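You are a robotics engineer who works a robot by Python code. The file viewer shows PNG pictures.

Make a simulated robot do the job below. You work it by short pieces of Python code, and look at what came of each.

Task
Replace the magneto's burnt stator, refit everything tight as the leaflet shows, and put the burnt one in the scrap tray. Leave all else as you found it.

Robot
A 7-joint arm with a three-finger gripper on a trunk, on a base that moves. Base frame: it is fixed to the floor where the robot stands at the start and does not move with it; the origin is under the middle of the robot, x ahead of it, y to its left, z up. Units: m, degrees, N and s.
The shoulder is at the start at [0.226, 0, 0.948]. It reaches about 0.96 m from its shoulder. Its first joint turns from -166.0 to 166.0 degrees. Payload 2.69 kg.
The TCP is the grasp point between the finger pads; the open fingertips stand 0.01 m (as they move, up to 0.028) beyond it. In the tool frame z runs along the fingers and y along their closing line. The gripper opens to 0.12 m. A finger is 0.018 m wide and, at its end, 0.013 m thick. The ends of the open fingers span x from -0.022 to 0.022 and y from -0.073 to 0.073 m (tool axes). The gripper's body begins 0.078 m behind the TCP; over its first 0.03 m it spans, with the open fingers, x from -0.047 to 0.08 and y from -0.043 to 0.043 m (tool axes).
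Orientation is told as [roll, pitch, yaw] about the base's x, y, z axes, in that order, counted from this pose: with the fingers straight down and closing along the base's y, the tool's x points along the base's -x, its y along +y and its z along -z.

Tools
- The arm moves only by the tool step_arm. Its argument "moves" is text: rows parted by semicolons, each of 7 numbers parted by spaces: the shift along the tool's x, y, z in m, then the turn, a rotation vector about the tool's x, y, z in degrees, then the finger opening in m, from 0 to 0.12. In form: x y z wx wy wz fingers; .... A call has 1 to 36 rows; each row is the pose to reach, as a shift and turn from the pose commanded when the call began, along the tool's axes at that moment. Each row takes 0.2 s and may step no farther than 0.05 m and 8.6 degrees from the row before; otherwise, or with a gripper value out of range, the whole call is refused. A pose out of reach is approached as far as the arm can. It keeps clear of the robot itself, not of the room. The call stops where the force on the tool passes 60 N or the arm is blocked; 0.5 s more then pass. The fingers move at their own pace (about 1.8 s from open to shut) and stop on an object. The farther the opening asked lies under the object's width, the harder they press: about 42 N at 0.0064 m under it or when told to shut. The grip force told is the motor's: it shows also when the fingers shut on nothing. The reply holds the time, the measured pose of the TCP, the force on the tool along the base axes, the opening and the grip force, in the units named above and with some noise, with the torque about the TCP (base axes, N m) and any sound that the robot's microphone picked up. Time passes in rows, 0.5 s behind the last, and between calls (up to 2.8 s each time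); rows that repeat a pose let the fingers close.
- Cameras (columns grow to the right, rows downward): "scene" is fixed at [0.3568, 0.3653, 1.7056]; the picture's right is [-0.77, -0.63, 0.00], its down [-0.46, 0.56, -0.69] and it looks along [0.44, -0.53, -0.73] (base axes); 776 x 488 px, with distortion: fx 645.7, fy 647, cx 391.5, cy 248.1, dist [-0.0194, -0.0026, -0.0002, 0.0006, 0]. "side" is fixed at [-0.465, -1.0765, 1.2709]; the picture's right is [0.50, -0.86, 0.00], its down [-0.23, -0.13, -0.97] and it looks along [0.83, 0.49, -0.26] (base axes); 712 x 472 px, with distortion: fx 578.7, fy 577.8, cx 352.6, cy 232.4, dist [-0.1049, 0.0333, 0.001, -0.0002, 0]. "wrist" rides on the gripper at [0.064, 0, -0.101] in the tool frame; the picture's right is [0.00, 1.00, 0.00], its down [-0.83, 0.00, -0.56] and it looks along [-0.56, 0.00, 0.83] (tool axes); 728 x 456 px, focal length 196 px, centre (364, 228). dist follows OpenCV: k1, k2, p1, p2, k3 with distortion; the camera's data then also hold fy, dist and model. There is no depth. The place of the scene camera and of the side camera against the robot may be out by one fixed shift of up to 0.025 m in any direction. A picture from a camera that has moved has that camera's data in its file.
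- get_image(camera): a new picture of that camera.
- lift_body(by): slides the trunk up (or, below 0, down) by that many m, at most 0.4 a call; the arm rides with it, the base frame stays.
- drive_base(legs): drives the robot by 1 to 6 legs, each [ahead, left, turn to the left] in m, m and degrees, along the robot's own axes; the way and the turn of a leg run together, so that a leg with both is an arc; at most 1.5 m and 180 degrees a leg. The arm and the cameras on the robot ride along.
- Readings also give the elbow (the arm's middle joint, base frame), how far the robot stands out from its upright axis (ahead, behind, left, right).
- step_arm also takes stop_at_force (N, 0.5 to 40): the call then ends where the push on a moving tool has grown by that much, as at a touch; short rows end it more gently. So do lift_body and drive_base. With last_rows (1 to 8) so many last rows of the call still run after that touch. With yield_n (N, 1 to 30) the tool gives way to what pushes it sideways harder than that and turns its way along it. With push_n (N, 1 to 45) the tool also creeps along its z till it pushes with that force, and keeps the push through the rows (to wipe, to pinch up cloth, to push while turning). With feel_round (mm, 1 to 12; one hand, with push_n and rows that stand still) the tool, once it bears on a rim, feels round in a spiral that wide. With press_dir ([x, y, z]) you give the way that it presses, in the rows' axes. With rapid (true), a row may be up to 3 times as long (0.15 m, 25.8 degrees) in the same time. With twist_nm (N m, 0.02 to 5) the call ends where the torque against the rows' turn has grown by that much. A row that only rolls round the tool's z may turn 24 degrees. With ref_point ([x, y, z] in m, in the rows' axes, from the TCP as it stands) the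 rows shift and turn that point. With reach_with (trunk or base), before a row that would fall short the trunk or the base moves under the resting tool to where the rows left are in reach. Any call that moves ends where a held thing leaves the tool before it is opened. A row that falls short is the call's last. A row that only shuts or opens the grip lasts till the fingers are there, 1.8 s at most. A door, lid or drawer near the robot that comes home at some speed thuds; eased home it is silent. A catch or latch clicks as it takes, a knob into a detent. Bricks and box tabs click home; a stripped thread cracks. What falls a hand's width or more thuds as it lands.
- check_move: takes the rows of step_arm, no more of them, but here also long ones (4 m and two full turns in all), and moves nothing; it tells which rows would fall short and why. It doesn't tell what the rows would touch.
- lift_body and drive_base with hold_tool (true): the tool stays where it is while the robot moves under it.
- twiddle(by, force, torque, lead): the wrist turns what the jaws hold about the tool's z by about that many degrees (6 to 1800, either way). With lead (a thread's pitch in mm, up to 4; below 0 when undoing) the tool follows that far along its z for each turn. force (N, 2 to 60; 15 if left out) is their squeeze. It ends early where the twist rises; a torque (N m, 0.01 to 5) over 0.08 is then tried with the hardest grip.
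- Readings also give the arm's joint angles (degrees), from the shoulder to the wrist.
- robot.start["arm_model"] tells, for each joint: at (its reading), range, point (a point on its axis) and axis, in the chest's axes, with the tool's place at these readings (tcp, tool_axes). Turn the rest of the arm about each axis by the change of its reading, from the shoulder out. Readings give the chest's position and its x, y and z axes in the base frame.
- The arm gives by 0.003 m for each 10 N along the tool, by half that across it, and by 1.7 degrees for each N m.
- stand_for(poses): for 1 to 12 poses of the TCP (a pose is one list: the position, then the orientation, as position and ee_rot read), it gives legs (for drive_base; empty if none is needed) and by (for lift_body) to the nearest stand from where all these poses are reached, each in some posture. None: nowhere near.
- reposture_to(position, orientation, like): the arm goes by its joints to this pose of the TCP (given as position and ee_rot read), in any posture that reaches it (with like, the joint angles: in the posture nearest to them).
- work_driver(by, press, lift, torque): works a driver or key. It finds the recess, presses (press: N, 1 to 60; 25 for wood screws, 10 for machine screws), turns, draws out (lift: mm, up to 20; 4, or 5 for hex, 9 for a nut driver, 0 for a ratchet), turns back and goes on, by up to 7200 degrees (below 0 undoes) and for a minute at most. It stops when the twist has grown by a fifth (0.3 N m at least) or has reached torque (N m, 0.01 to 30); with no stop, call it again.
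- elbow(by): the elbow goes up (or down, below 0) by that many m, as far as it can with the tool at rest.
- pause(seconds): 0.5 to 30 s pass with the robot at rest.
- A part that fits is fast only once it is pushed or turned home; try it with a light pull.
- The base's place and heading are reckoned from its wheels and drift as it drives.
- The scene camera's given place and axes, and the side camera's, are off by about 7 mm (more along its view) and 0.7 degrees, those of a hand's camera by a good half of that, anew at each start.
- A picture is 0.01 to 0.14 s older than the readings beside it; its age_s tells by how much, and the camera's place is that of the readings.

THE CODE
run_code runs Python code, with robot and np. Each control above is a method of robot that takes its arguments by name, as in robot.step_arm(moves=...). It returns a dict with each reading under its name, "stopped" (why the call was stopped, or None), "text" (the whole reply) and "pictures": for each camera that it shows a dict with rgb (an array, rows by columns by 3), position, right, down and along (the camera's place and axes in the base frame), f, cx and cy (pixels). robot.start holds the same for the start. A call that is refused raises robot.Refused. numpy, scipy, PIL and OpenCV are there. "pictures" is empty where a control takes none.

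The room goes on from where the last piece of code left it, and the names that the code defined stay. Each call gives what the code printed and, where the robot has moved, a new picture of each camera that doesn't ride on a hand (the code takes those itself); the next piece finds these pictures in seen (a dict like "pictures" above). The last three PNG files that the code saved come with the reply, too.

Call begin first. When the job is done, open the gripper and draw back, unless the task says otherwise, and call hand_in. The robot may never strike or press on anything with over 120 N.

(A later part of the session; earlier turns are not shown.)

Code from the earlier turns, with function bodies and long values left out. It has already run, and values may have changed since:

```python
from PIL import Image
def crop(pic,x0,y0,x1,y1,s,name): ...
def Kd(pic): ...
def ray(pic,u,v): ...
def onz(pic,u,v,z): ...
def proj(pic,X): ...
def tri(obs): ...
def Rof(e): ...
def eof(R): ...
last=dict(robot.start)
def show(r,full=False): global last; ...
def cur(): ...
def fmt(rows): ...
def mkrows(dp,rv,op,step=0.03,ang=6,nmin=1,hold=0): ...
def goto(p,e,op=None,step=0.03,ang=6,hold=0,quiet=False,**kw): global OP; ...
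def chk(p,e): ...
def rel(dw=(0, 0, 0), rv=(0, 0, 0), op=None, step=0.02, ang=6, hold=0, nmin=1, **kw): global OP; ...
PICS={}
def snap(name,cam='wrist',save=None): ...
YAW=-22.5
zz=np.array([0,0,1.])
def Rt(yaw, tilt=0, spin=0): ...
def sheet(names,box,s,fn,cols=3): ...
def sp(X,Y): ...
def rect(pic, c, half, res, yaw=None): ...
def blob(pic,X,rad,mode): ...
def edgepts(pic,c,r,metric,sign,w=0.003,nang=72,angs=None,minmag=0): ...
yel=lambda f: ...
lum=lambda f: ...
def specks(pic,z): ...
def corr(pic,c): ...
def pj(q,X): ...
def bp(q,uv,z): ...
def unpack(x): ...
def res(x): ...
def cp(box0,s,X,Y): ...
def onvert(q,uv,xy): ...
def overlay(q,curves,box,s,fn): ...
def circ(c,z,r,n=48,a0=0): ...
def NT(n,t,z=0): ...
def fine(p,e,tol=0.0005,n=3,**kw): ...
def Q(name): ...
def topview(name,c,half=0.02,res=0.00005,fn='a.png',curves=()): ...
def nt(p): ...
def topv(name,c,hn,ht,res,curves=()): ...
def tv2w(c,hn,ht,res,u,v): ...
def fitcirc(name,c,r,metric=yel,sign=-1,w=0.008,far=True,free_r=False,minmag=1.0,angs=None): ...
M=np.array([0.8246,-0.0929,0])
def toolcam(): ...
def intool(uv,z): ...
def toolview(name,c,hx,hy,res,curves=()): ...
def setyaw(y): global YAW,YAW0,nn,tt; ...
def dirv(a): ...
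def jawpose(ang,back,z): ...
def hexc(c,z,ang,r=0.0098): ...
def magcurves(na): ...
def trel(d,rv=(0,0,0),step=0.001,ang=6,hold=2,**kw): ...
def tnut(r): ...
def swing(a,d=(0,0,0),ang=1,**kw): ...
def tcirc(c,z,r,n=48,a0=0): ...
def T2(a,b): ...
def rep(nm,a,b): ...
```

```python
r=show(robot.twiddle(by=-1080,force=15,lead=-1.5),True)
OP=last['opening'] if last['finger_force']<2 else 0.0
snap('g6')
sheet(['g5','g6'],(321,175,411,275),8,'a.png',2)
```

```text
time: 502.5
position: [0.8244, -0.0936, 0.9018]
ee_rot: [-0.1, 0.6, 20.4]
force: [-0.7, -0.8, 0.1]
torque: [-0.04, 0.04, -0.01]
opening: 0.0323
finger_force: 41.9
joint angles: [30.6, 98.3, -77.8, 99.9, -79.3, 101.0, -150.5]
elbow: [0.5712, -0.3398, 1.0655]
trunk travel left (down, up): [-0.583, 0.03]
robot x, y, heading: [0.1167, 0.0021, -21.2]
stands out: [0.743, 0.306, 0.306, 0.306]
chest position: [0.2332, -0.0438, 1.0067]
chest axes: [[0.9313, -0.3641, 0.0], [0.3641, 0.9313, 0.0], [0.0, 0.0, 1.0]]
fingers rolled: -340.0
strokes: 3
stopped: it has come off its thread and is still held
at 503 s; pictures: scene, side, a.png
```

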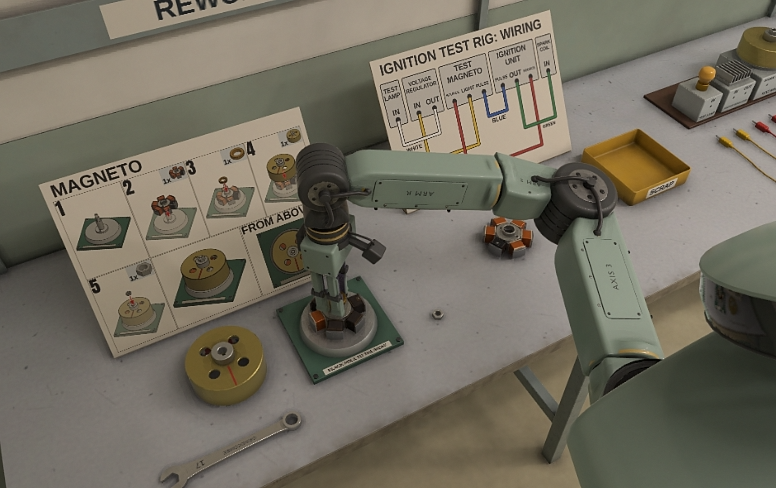

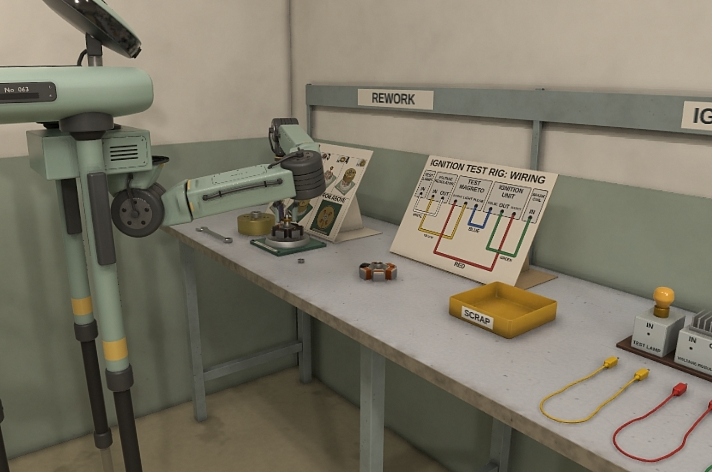

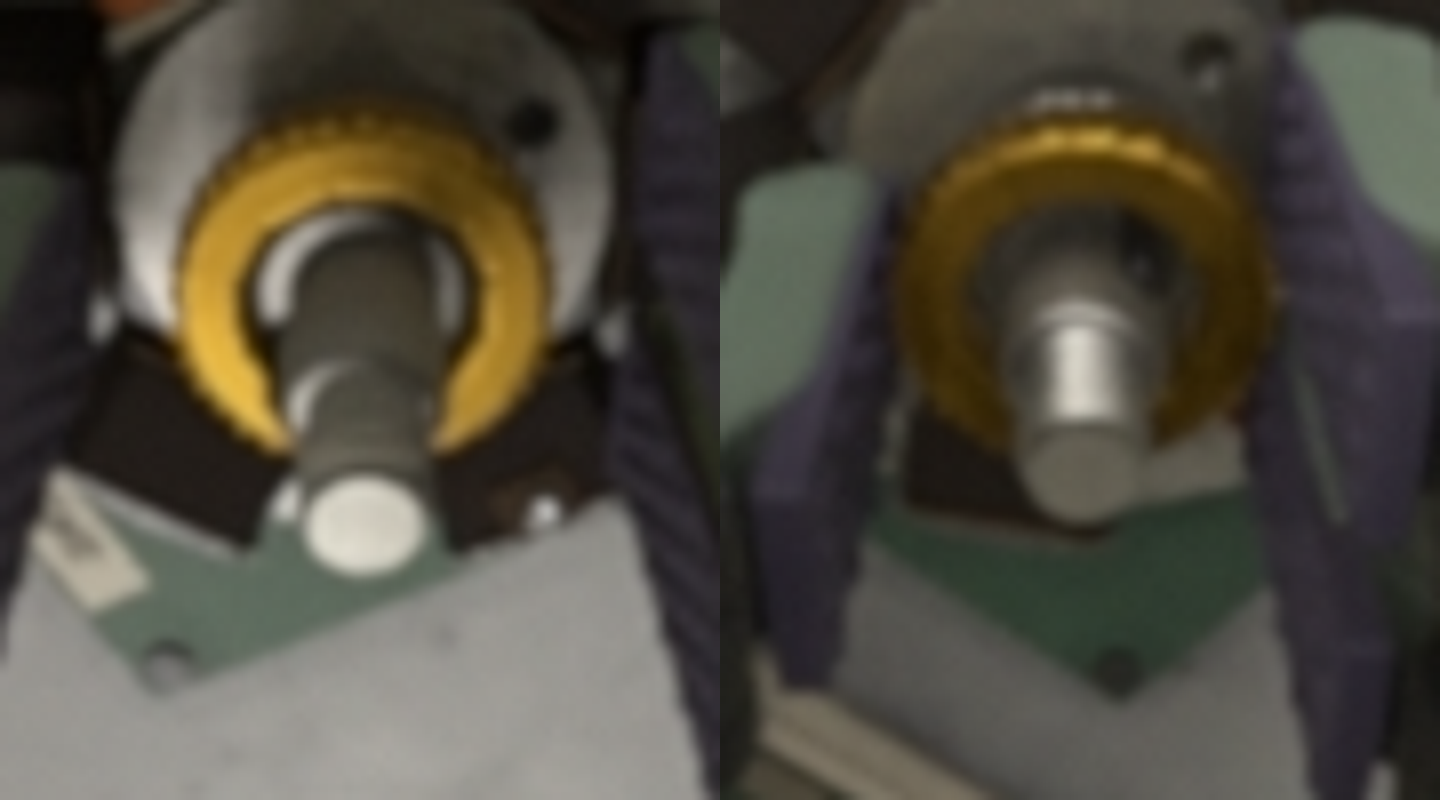

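```python
RINGOFF=(np.array(last['position']),np.array(last['ee_rot']))
goto(np.r_[0.8246,-0.0932,0.96],[0,0,20.4],step=0.003,hold=2,stop_at_force=5)
snap('g7')
PG=NT(0.83,0.035)
goto(PG+zz*0.97,[0,0,YAW],quiet=True)
goto(PG+zz*0.84,[0,0,YAW],step=0.02,hold=2)
rel((0,0,-0.016),step=0.001,stop_at_force=2.5)
PGdown=np.array(last['position'])
snap('g8')
sheet(['g7','g8'],(311,155,421,275),7,'a.png',2)
```

```text
t 507.1 p [0.8254, -0.0921, 0.9604] e [0.1, 0.1, 20.4] F [-0.3, -0.5, 0.5] T [-0.02, 0.03, 0.01] op 0.0323 ff 41.8 stopped None
    {'mean force': [0.23, -0.12, -0.1], "joints allow a turn about the tool's z of": [330.0, -20.0]}
t 510.8 p [0.7887, -0.2634, 0.8388] e [0.1, -0.2, -20.9] F [-0.3, -0.5, 0.2] T [-0.01, 0.0, 0.02] op 0.0323 ff 41.9 stopped None
    {'mean force': [-0.11, -0.39, -0.63], "joints allow a turn about the tool's z of": [310.0, -40.0]}
t 514.2 p [0.7888, -0.2637, 0.8291] e [0.2, -0.2, -20.9] F [-0.5, -0.2, 0.3] T [-0.03, 0.03, -0.01] op 0.0323 ff 41.7 stopped stopped in row 15: the force on the tool changed by as much as was asked; the commanded pose now lies on the row's line, as far along as the tool got
    {"joints allow a turn about the tool's z of": [310.0, -40.0], 'stopped in row 15': "the force on the tool changed by as much as was asked; the commanded pose now lies on the row's line, as far along as the tool got"}
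at 514 s; pictures: scene, side, a.png
```

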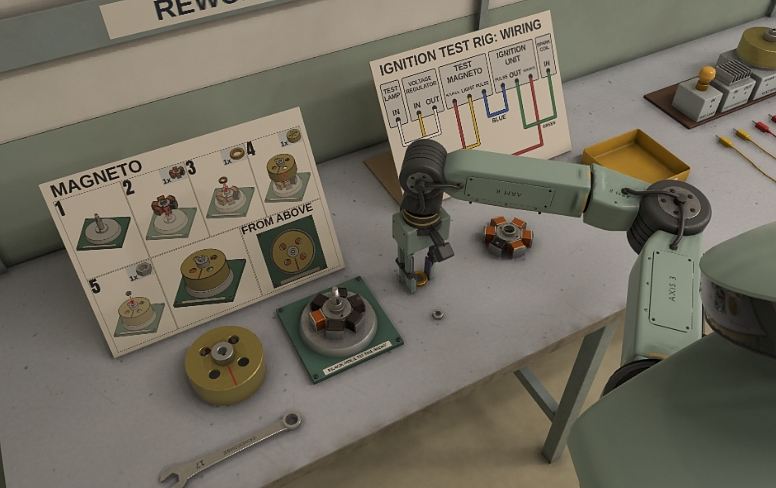

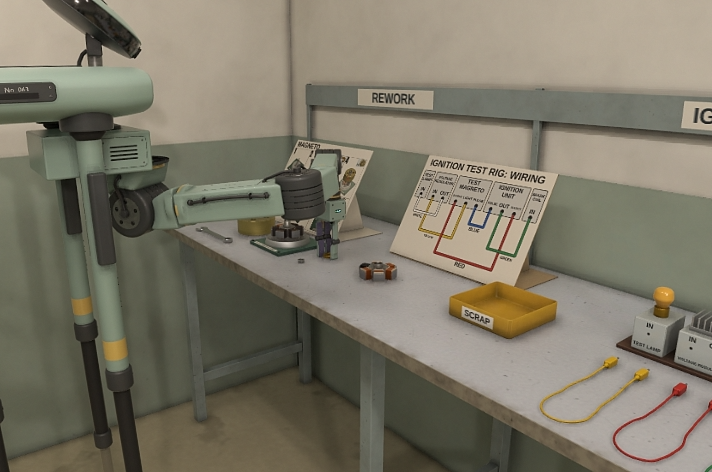

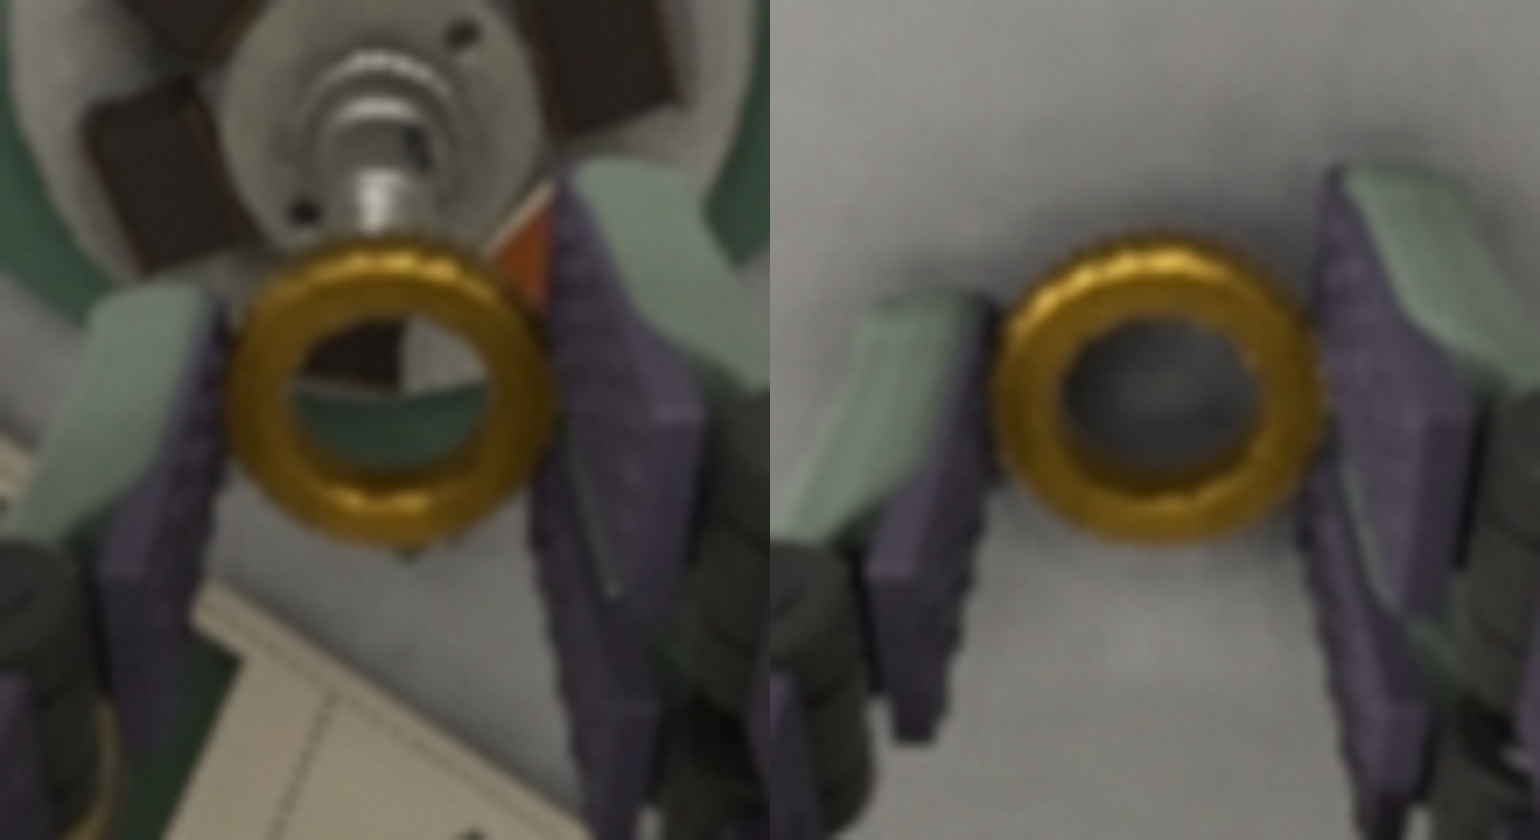

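```python
rel(op=0.046,hold=4)
rel((0,0,0.03),step=0.01,hold=1)
goto(PG+zz*0.96,[0,0,YAW],quiet=True)
goto(M+zz*0.96,[0,0,YAW],op=0.11,hold=4,quiet=True)
goto(M+zz*0.90,[0,0,YAW],step=0.01,hold=3,stop_at_force=4); snap('y0')
goto(M+zz*0.868,[0,0,YAW],step=0.005,hold=3,stop_at_force=4); snap('y1')
sheet(['y0','y1'],(236,110,496,330),3.3,'a.png',2)
zn=last['position'][2]-0.859
Image.fromarray(toolview('y1',(0,0,zn),0.06,0.07,0.00012,[tcirc((0,0),zn,0.024),tcirc((0,0),zn,0.047)])).save('b.png')
```

```text
t 515.8 p [0.7888, -0.2637, 0.8291] e [0.2, -0.2, -20.9] F [-0.4, 0.5, 0.0] T [0.06, -0.02, -0.01] op 0.0462 ff 0.1 stopped None
    {'mean force': [0.14, -0.05, 0.09], "joints allow a turn about the tool's z of": [310.0, -40.0]}
t 516.8 p [0.7871, -0.2635, 0.8588] e [0.0, -0.2, -21.1] F [0.4, 1.1, 0.1] T [0.0, 0.03, 0.0] op 0.0462 ff 0.0 stopped None
    {"joints allow a turn about the tool's z of": [310.0, -40.0]}
t 523.1 p [0.8249, -0.0916, 0.8997] e [0.1, 0.2, -20.6] F [0.9, -0.2, 0.1] T [0.02, -0.03, 0.02] op 0.1103 ff 0.1 stopped None
    {'mean force': [0.3, 0.01, -0.14], "joints allow a turn about the tool's z of": [290.0, -60.0]}
t 525.3 p [0.8262, -0.0939, 0.8689] e [-0.3, -0.4, -21.2] F [0.2, -0.2, -0.4] T [0.01, 0.0, 0.0] op 0.1103 ff 0.0 stopped None
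    {'mean force': [-0.09, -0.15, 0.15], "joints allow a turn about the tool's z of": [290.0, -60.0]}
at 525 s; pictures: scene, side, a.png, b.png
```

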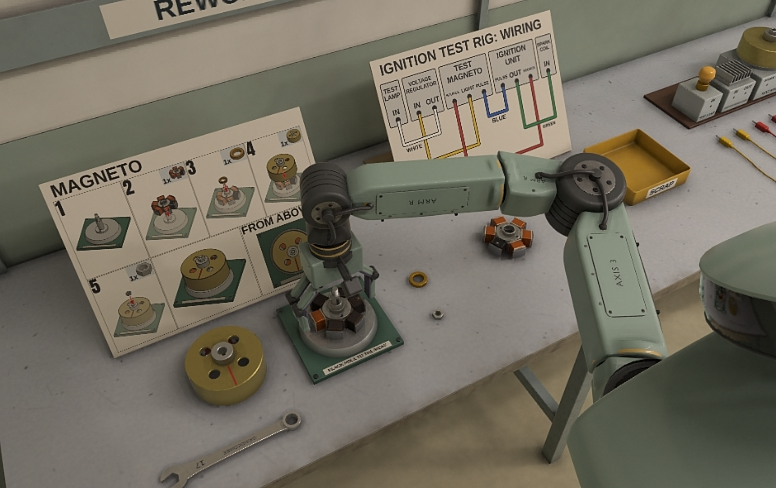

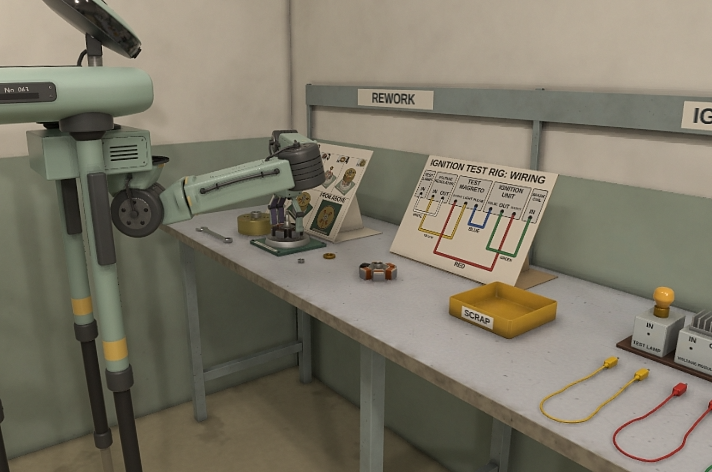

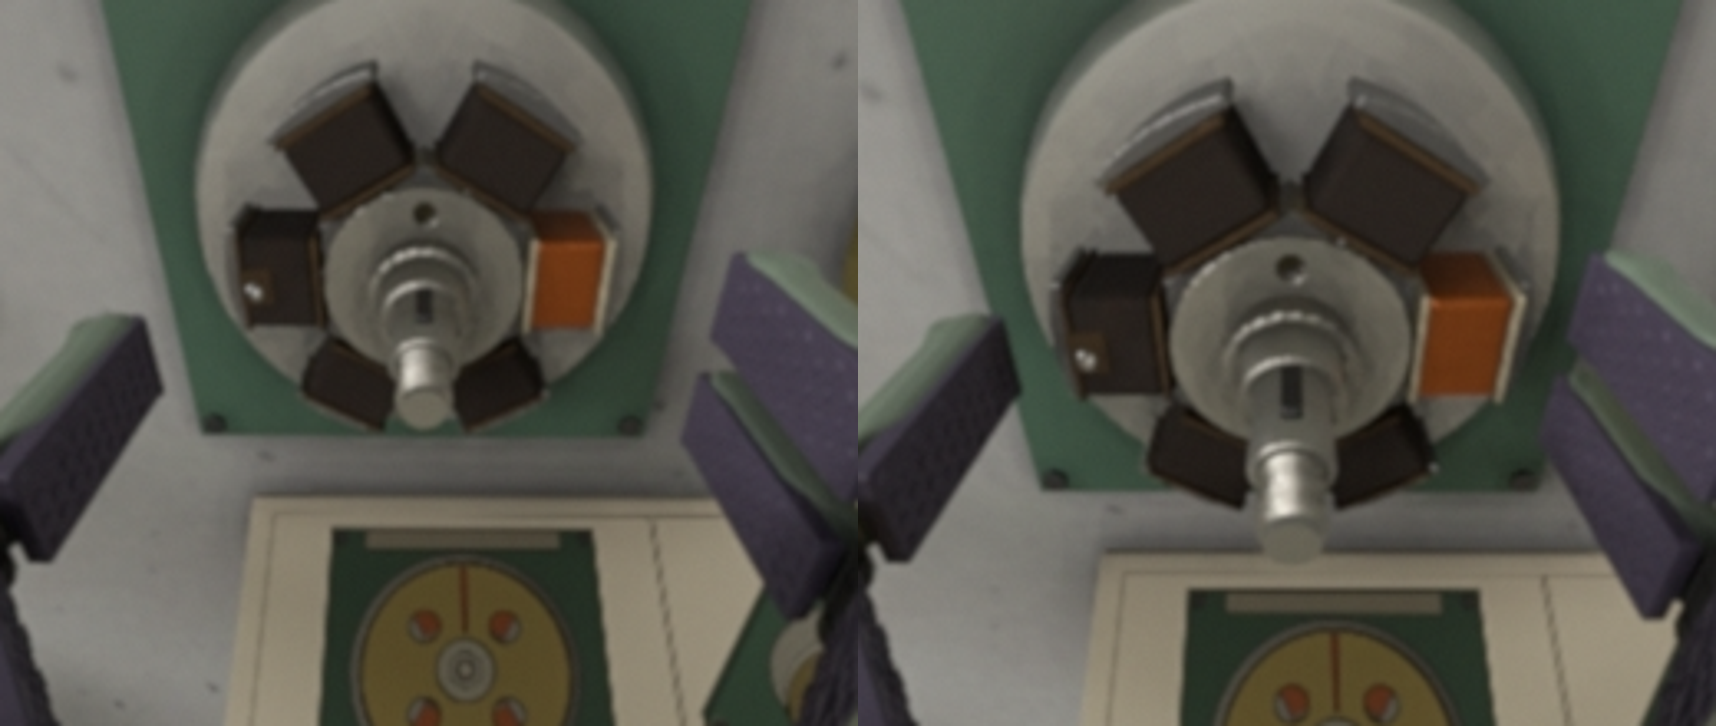

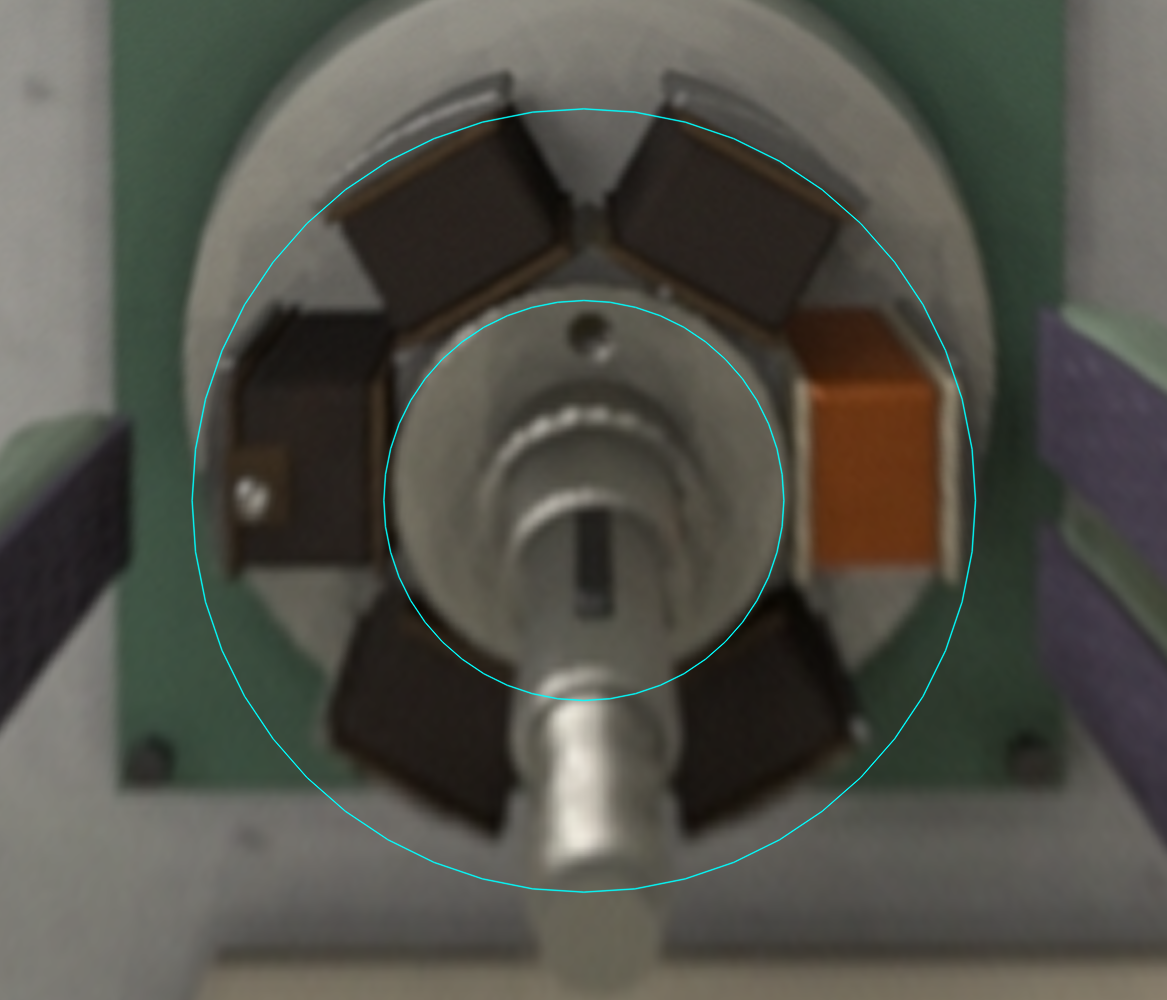

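```python
trel((0.0016,0.0008,0.0145),step=0.002,hold=2,stop_at_force=4)
OP=0.098; trel((0,0,0),hold=3)
OP=0.085; trel((0,0,0),hold=5); print(last['finger_force'])
STHOME=(np.array(last['position']),np.array(last['ee_rot']))
snap('z0'); ims=['z0']; SL=[STHOME]
for i,d in enumerate([0.003,0.003,0.004]):
    r=trel((0,0,-d),step=0.001,hold=3,stop_at_force=12)
    snap('z%d'%(i+1)); ims.append('z%d'%(i+1)); SL.append((r['position'],r['ee_rot']))
    if r['stopped']: break
sheet(ims,(266,140,466,330),4,'a.png',2)
```

```text
p [0.8256, -0.0928, 0.8545] e [-0.3, -0.4, -21.2] Ftool [-0.1  0.  -0.2] Ttool [ 0.01  0.03 -0.01] op 0.1103  {}
p [0.8256, -0.0928, 0.8545] e [-0.3, -0.4, -21.2] Ftool [ 0.   0.1 -0.1] Ttool [-0.    0.02 -0.  ] op 0.0979  {}
p [0.8255, -0.0928, 0.8546] e [-0.3, -0.4, -21.2] Ftool [-0.2 -0.2 -0.1] Ttool [-0.11  0.03 -0.02] op 0.0959  {}
41.9
p [0.8257, -0.0929, 0.8546] e [-0.3, -0.3, -21.2] Ftool [0.3 0.1 5.3] Ttool [ 0.01 -0.    0.02] op 0.0959  {}
p [0.8246, -0.0925, 0.8585] e [-0.3, -0.3, -21.2] Ftool [ 1.3 -0.4  6.3] Ttool [ 0.01  0.01 -0.01] op 0.0959  {}
p [0.8249, -0.0926, 0.8621] e [-0.3, -0.3, -21.2] Ftool [ 1.1 -0.2  6.6] Ttool [ 0.03  0.01 -0.04] op 0.0959  {}
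at 535 s; pictures: scene, side, a.png
```

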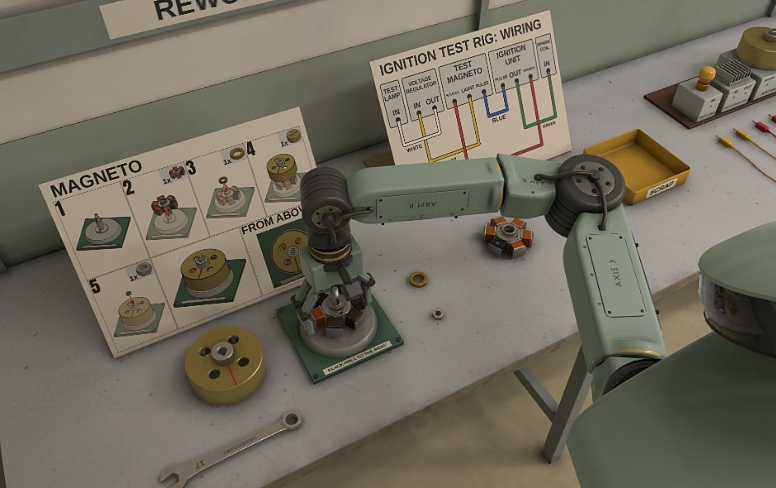

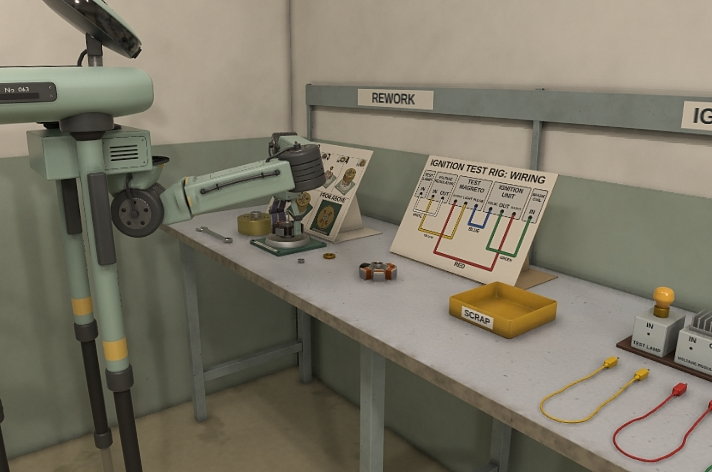

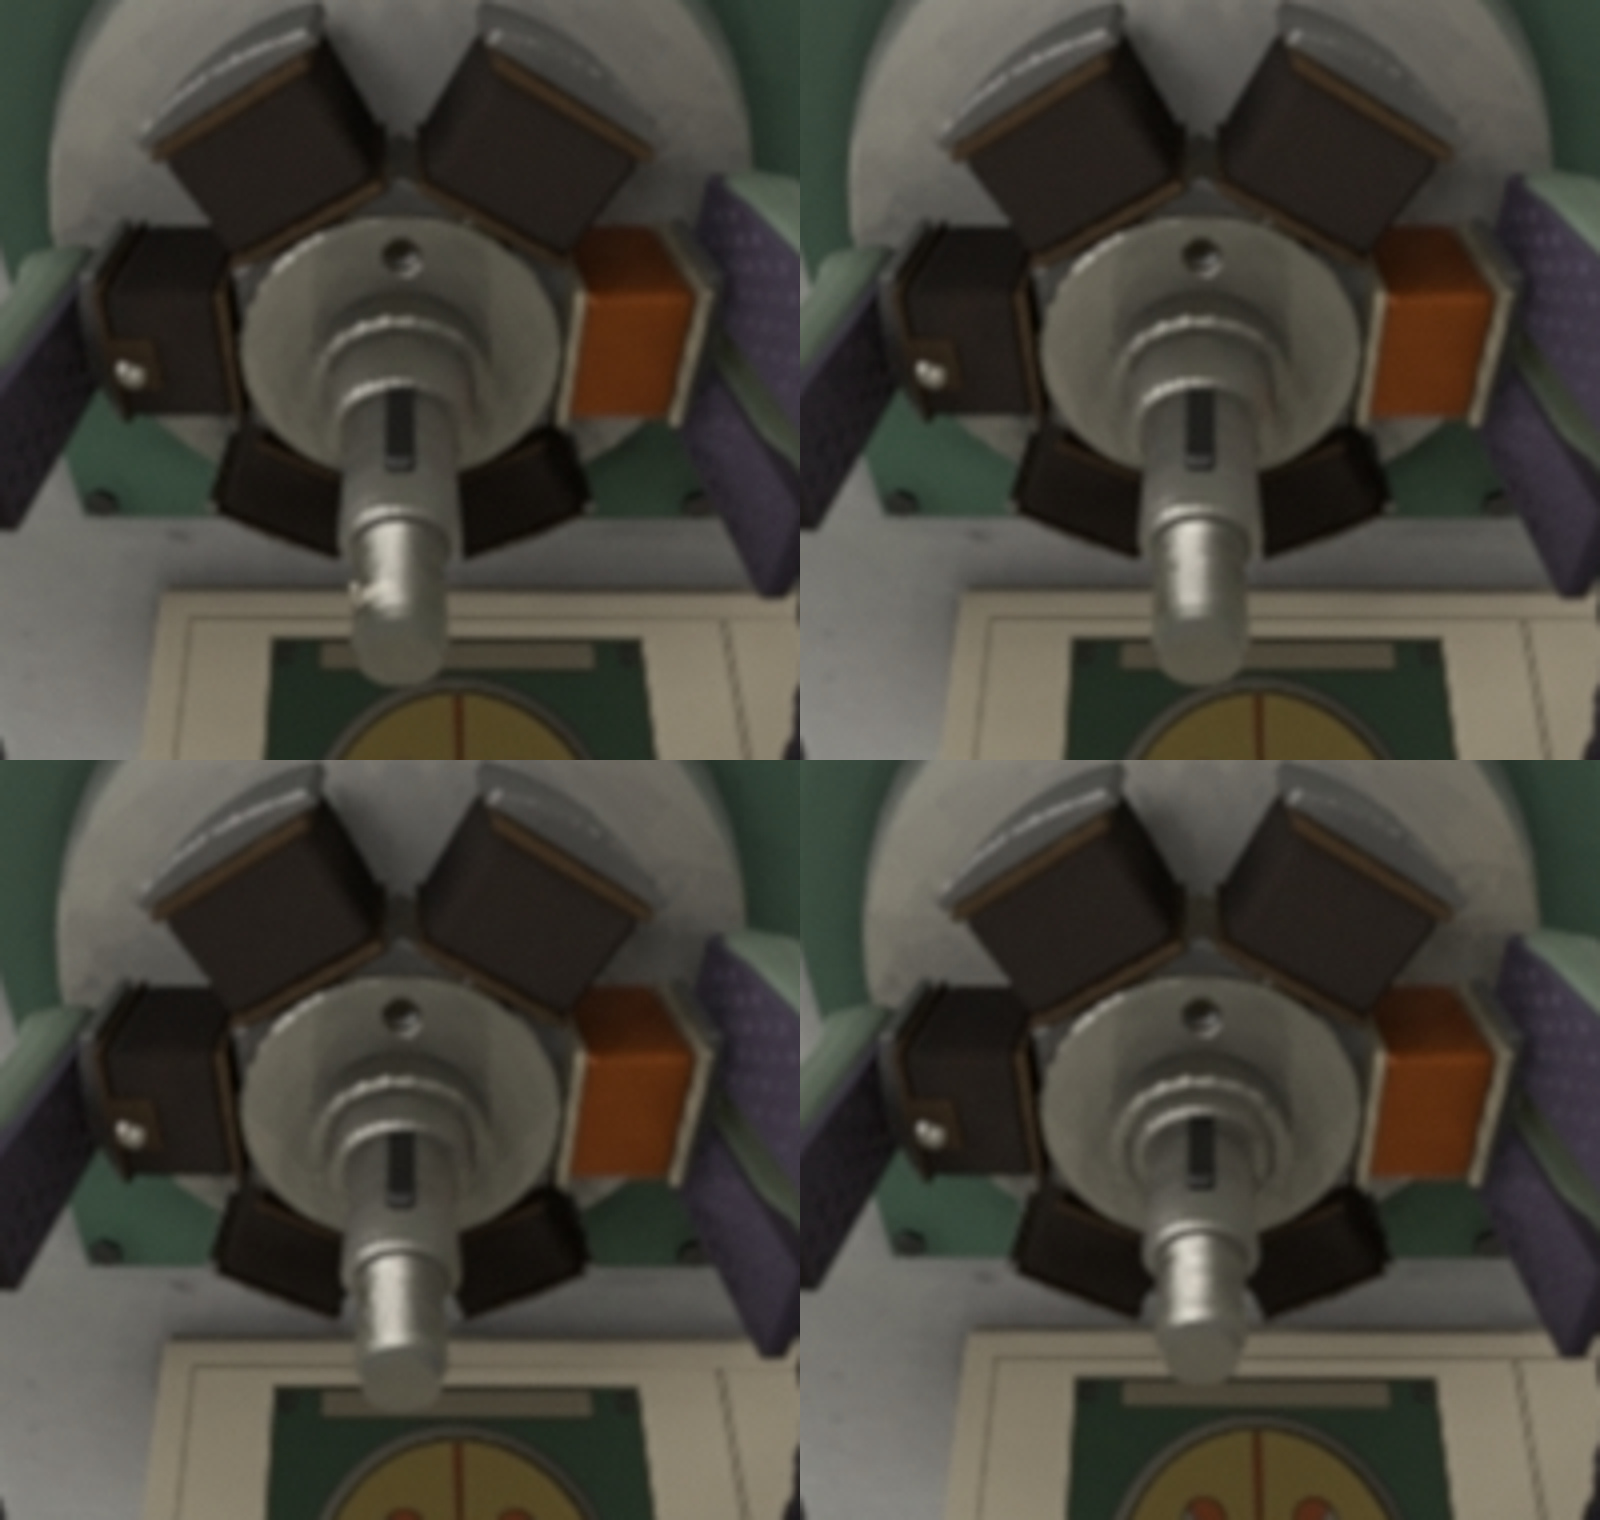

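```python
ims=[]
for i,d in enumerate([0.005,0.005,0.005,0.005,0.005,0.005,0.01,0.01,0.01,0.01,0.01,0.015]):
    r=trel((0,0,-d),step=0.0015,hold=3,stop_at_force=12)
    snap('z%d'%(i+4)); ims.append('z%d'%(i+4)); SL.append((r['position'],r['ee_rot']))
    if r['stopped']: break
sheet(ims,(321,180,411,290),3.2,'a.png',6)
d=snap('sd3','side'); crop(d,240,160,340,270,8,'b.png')
```

```text
p [0.8246, -0.093, 0.8668] e [-0.3, -0.3, -21.2] Ftool [ 1.3 -0.4  6.4] Ttool [0.   0.01 0.03] op 0.0959  {}
p [0.8247, -0.0928, 0.871] e [-0.3, -0.3, -21.2] Ftool [ 0.8 -0.7  6.3] Ttool [0.   0.01 0.01] op 0.0959  {}
p [0.8242, -0.0941, 0.8773] e [-0.3, -0.3, -21.2] Ftool [ 1.4 -0.3  6.6] Ttool [-0.02 -0.02  0.  ] op 0.0959  {}
p [0.8248, -0.0925, 0.8816] e [-0.3, -0.4, -21.2] Ftool [-0.6 -0.6  6.4] Ttool [ 0.04 -0.01 -0.01] op 0.0959  {}
p [0.8247, -0.0937, 0.886] e [-0.3, -0.3, -21.2] Ftool [ 1.7 -0.6  6.8] Ttool [-0.01  0.08 -0.  ] op 0.0959  {}
p [0.8251, -0.0927, 0.8921] e [-0.3, -0.3, -21.2] Ftool [ 1.2 -0.3  5.8] Ttool [-0.01  0.02  0.01] op 0.0959  {}
p [0.8244, -0.0925, 0.9032] e [-0.3, -0.3, -21.2] Ftool [-0.1 -0.3  6.2] Ttool [ 0.   -0.02  0.02] op 0.0959  {}
p [0.8248, -0.0925, 0.9123] e [-0.3, -0.3, -21.2] Ftool [ 0.4 -0.   6.3] Ttool [ 0.01 -0.01 -0.02] op 0.0959  {}
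p [0.8235, -0.0935, 0.9228] e [-0.3, -0.3, -21.2] Ftool [0.3 0.  6.1] Ttool [-0.01 -0.04  0.02] op 0.0959  {}
p [0.8244, -0.0934, 0.9329] e [-0.3, -0.3, -21.2] Ftool [-0.1  0.1  6.6] Ttool [ 0.01 -0.01 -0.01] op 0.0959  {}
p [0.8246, -0.092, 0.9428] e [-0.3, -0.3, -21.2] Ftool [-0.1  0.2  6.1] Ttool [-0.01  0.01 -0.01] op 0.0959  {}
p [0.8228, -0.0936, 0.9584] e [-0.3, -0.3, -21.2] Ftool [ 0.3 -0.1  6.2] Ttool [0. 0. 0.] op 0.0959  {}
at 558 s; pictures: scene, side, a.png, b.png
```

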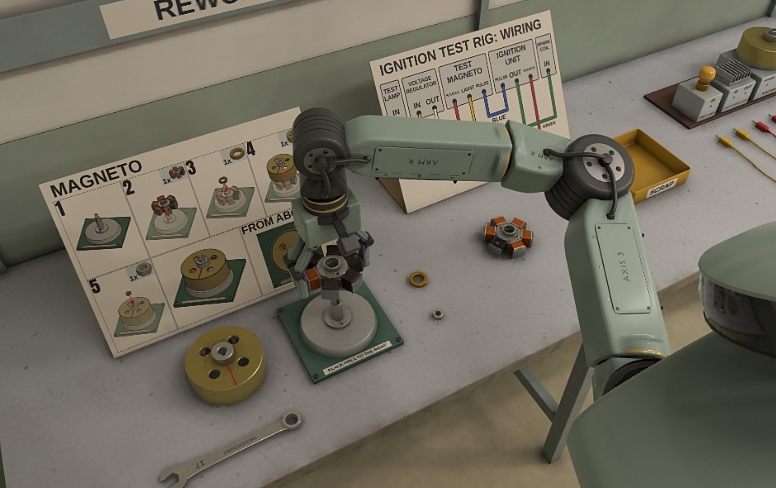

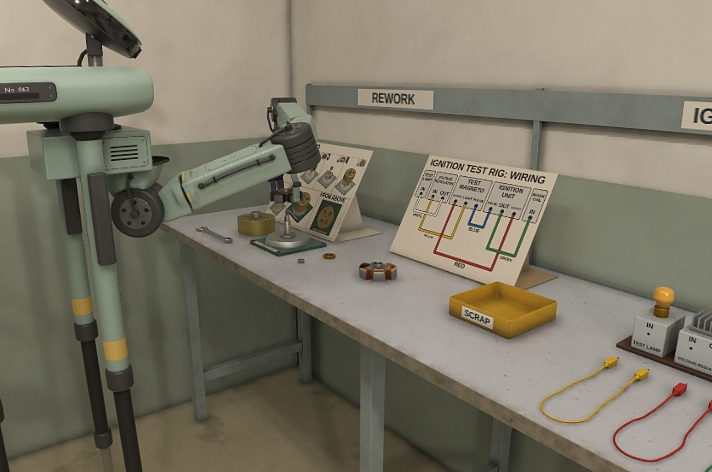

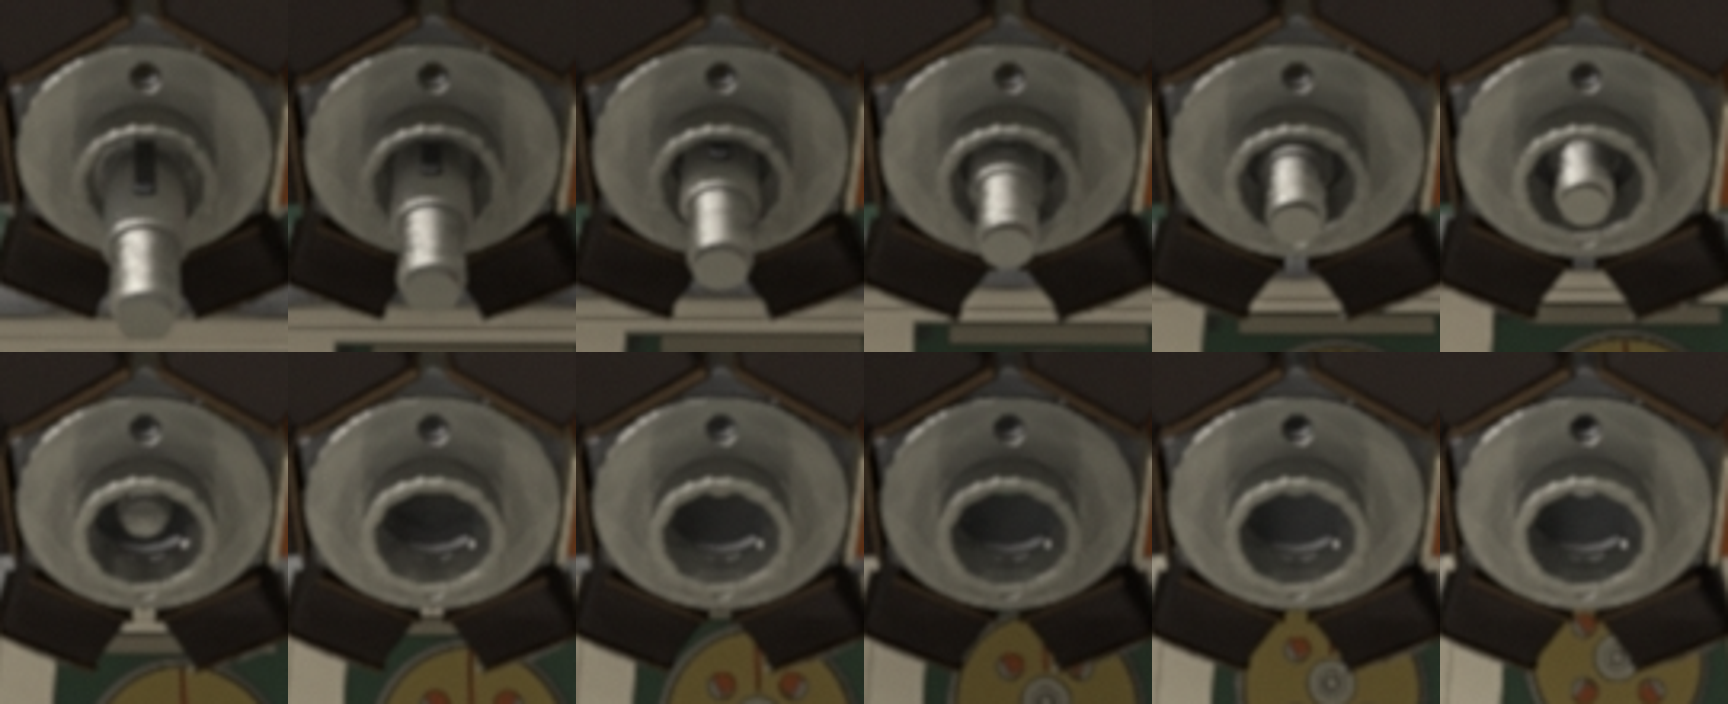

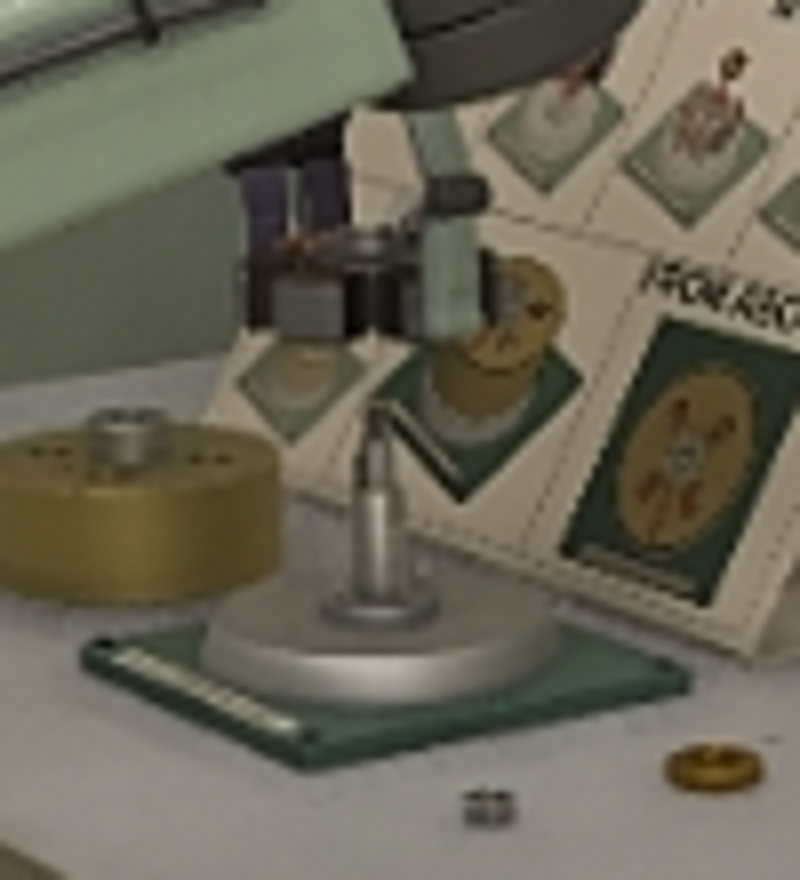

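```python
PB=NT(0.70,-0.09)
print(nt(np.array([0.736-0.013-0.015,-0.451-0.015+0.01,0])))
chk(PB+zz*0.83,[0,0,YAW])
goto(PB+zz*0.96,[0,0,YAW],step=0.02,hold=2)
snap('b0'); crop(PICS['b0'],0,0,728,456,2,'a.png')
print(last['joint angles'],last['elbow'])
```

```text
[ 0.8241 -0.1734  0.    ]
every row is in reach
t 562.1 p [0.6235, -0.333, 0.9588] e [0.3, 0.0, -20.6] F [0.4, -0.2, -6.0] T [0.01, 0.0, -0.03] op 0.0959 ff 41.7 stopped None
    {'mean force': [-0.43, -0.38, -6.27], "joints allow a turn about the tool's z of": [40.0, -30.0]}
[81.5, 105.7, -69.0, 117.5, -66.0, 100.3, -139.6] [0.2838, -0.4215, 1.1121]
at 562 s; pictures: scene, side, a.png
```

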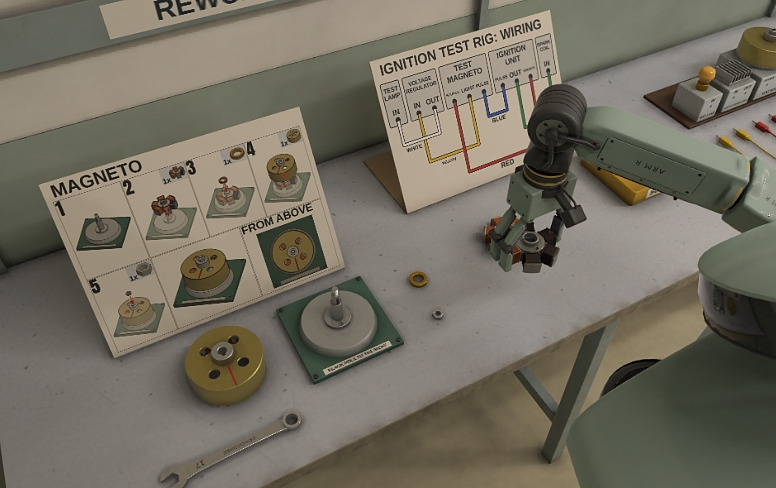

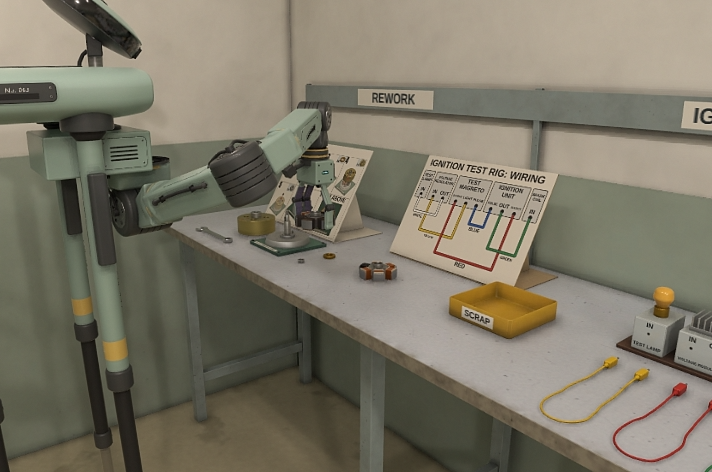

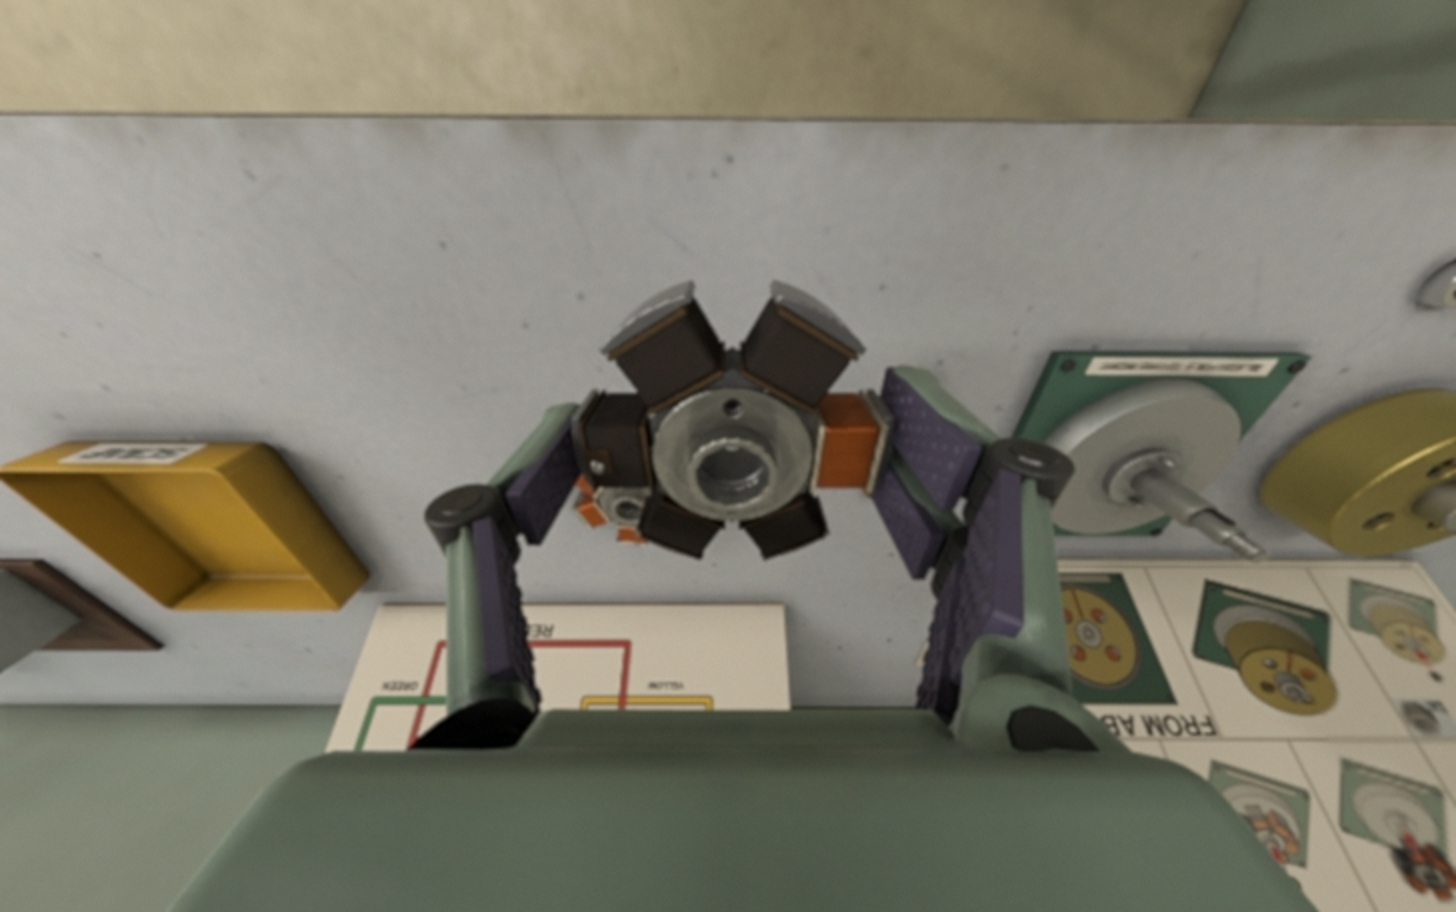

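```python
def setdown(maxn=7):
    for i in range(maxn):
        r=trel((0,0,0.001),hold=3)
        if r['mean force'][2]>-1.2: break
goto(PB+zz*0.84,[0,0,YAW],step=0.01,hold=1,stop_at_force=5)
trel((0,0,0.025),step=0.001,hold=0,stop_at_force=4)
setdown()
PBdown=(np.array(last['position']),np.array(last['ee_rot']))
rel(op=0.112,hold=4)
rel((0,0,0.08),step=0.015)
NS=NT(0.824,-0.173)
goto(NS+zz*0.90,[0,0,YAW],step=0.02,hold=3); snap('ns0')
crop(PICS['ns0'],214,40,514,300,4,'a.png')
print(last['joint angles'])
```

```text
t 567.3 p [0.6219, -0.3336, 0.8392] e [0.2, 0.1, -21.1] F [0.0, 0.3, -6.4] T [0.02, -0.05, 0.03] op 0.0959 ff 42.0 stopped None
    {"joints allow a turn about the tool's z of": [160.0, -30.0]}
p [0.6209, -0.3346, 0.8246] e [0.1, 0.1, -21.1] Ftool [-0.  -0.3  5.5] Ttool [ 0.05 -0.05  0.  ] op 0.0959 STOP {}
p [0.621, -0.3346, 0.8245] e [0.1, 0.0, -21.2] Ftool [1.  0.1 3.4] Ttool [ 0.16 -0.09 -0.01] op 0.0959  {}
p [0.621, -0.3345, 0.8243] e [-0.2, -0.2, -21.1] Ftool [0.5 0.4 0.9] Ttool [ 0.19 -0.06 -0.02] op 0.0959  {}
t 575.4 p [0.621, -0.3346, 0.8243] e [-0.2, -0.2, -21.1] F [0.5, -0.3, -0.9] T [0.01, -0.04, 0.02] op 0.1125 ff 0.1 stopped None
    {'mean force': [-0.02, 0.32, -0.78], "joints allow a turn about the tool's z of": [200.0, -30.0]}
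t 577.0 p [0.622, -0.335, 0.9019] e [0.0, 0.2, -21.2] F [-0.5, -0.1, 0.1] T [-0.05, 0.02, 0.01] op 0.1125 ff 0.1 stopped None
    {"joints allow a turn about the tool's z of": [80.0, -30.0]}
t 579.3 p [0.7084, -0.4562, 0.9003] e [-0.1, -0.1, -20.6] F [-0.5, -0.2, 0.1] T [0.01, -0.02, 0.0] op 0.1125 ff 0.1 stopped None
    {'mean force': [0.24, -0.4, 0.07], "joints allow a turn about the tool's z of": [250.0, -10.0]}
[70.1, 100.9, -81.4, 92.0, -78.8, 98.0, -157.3]
at 579 s; pictures: scene, side, a.png
```

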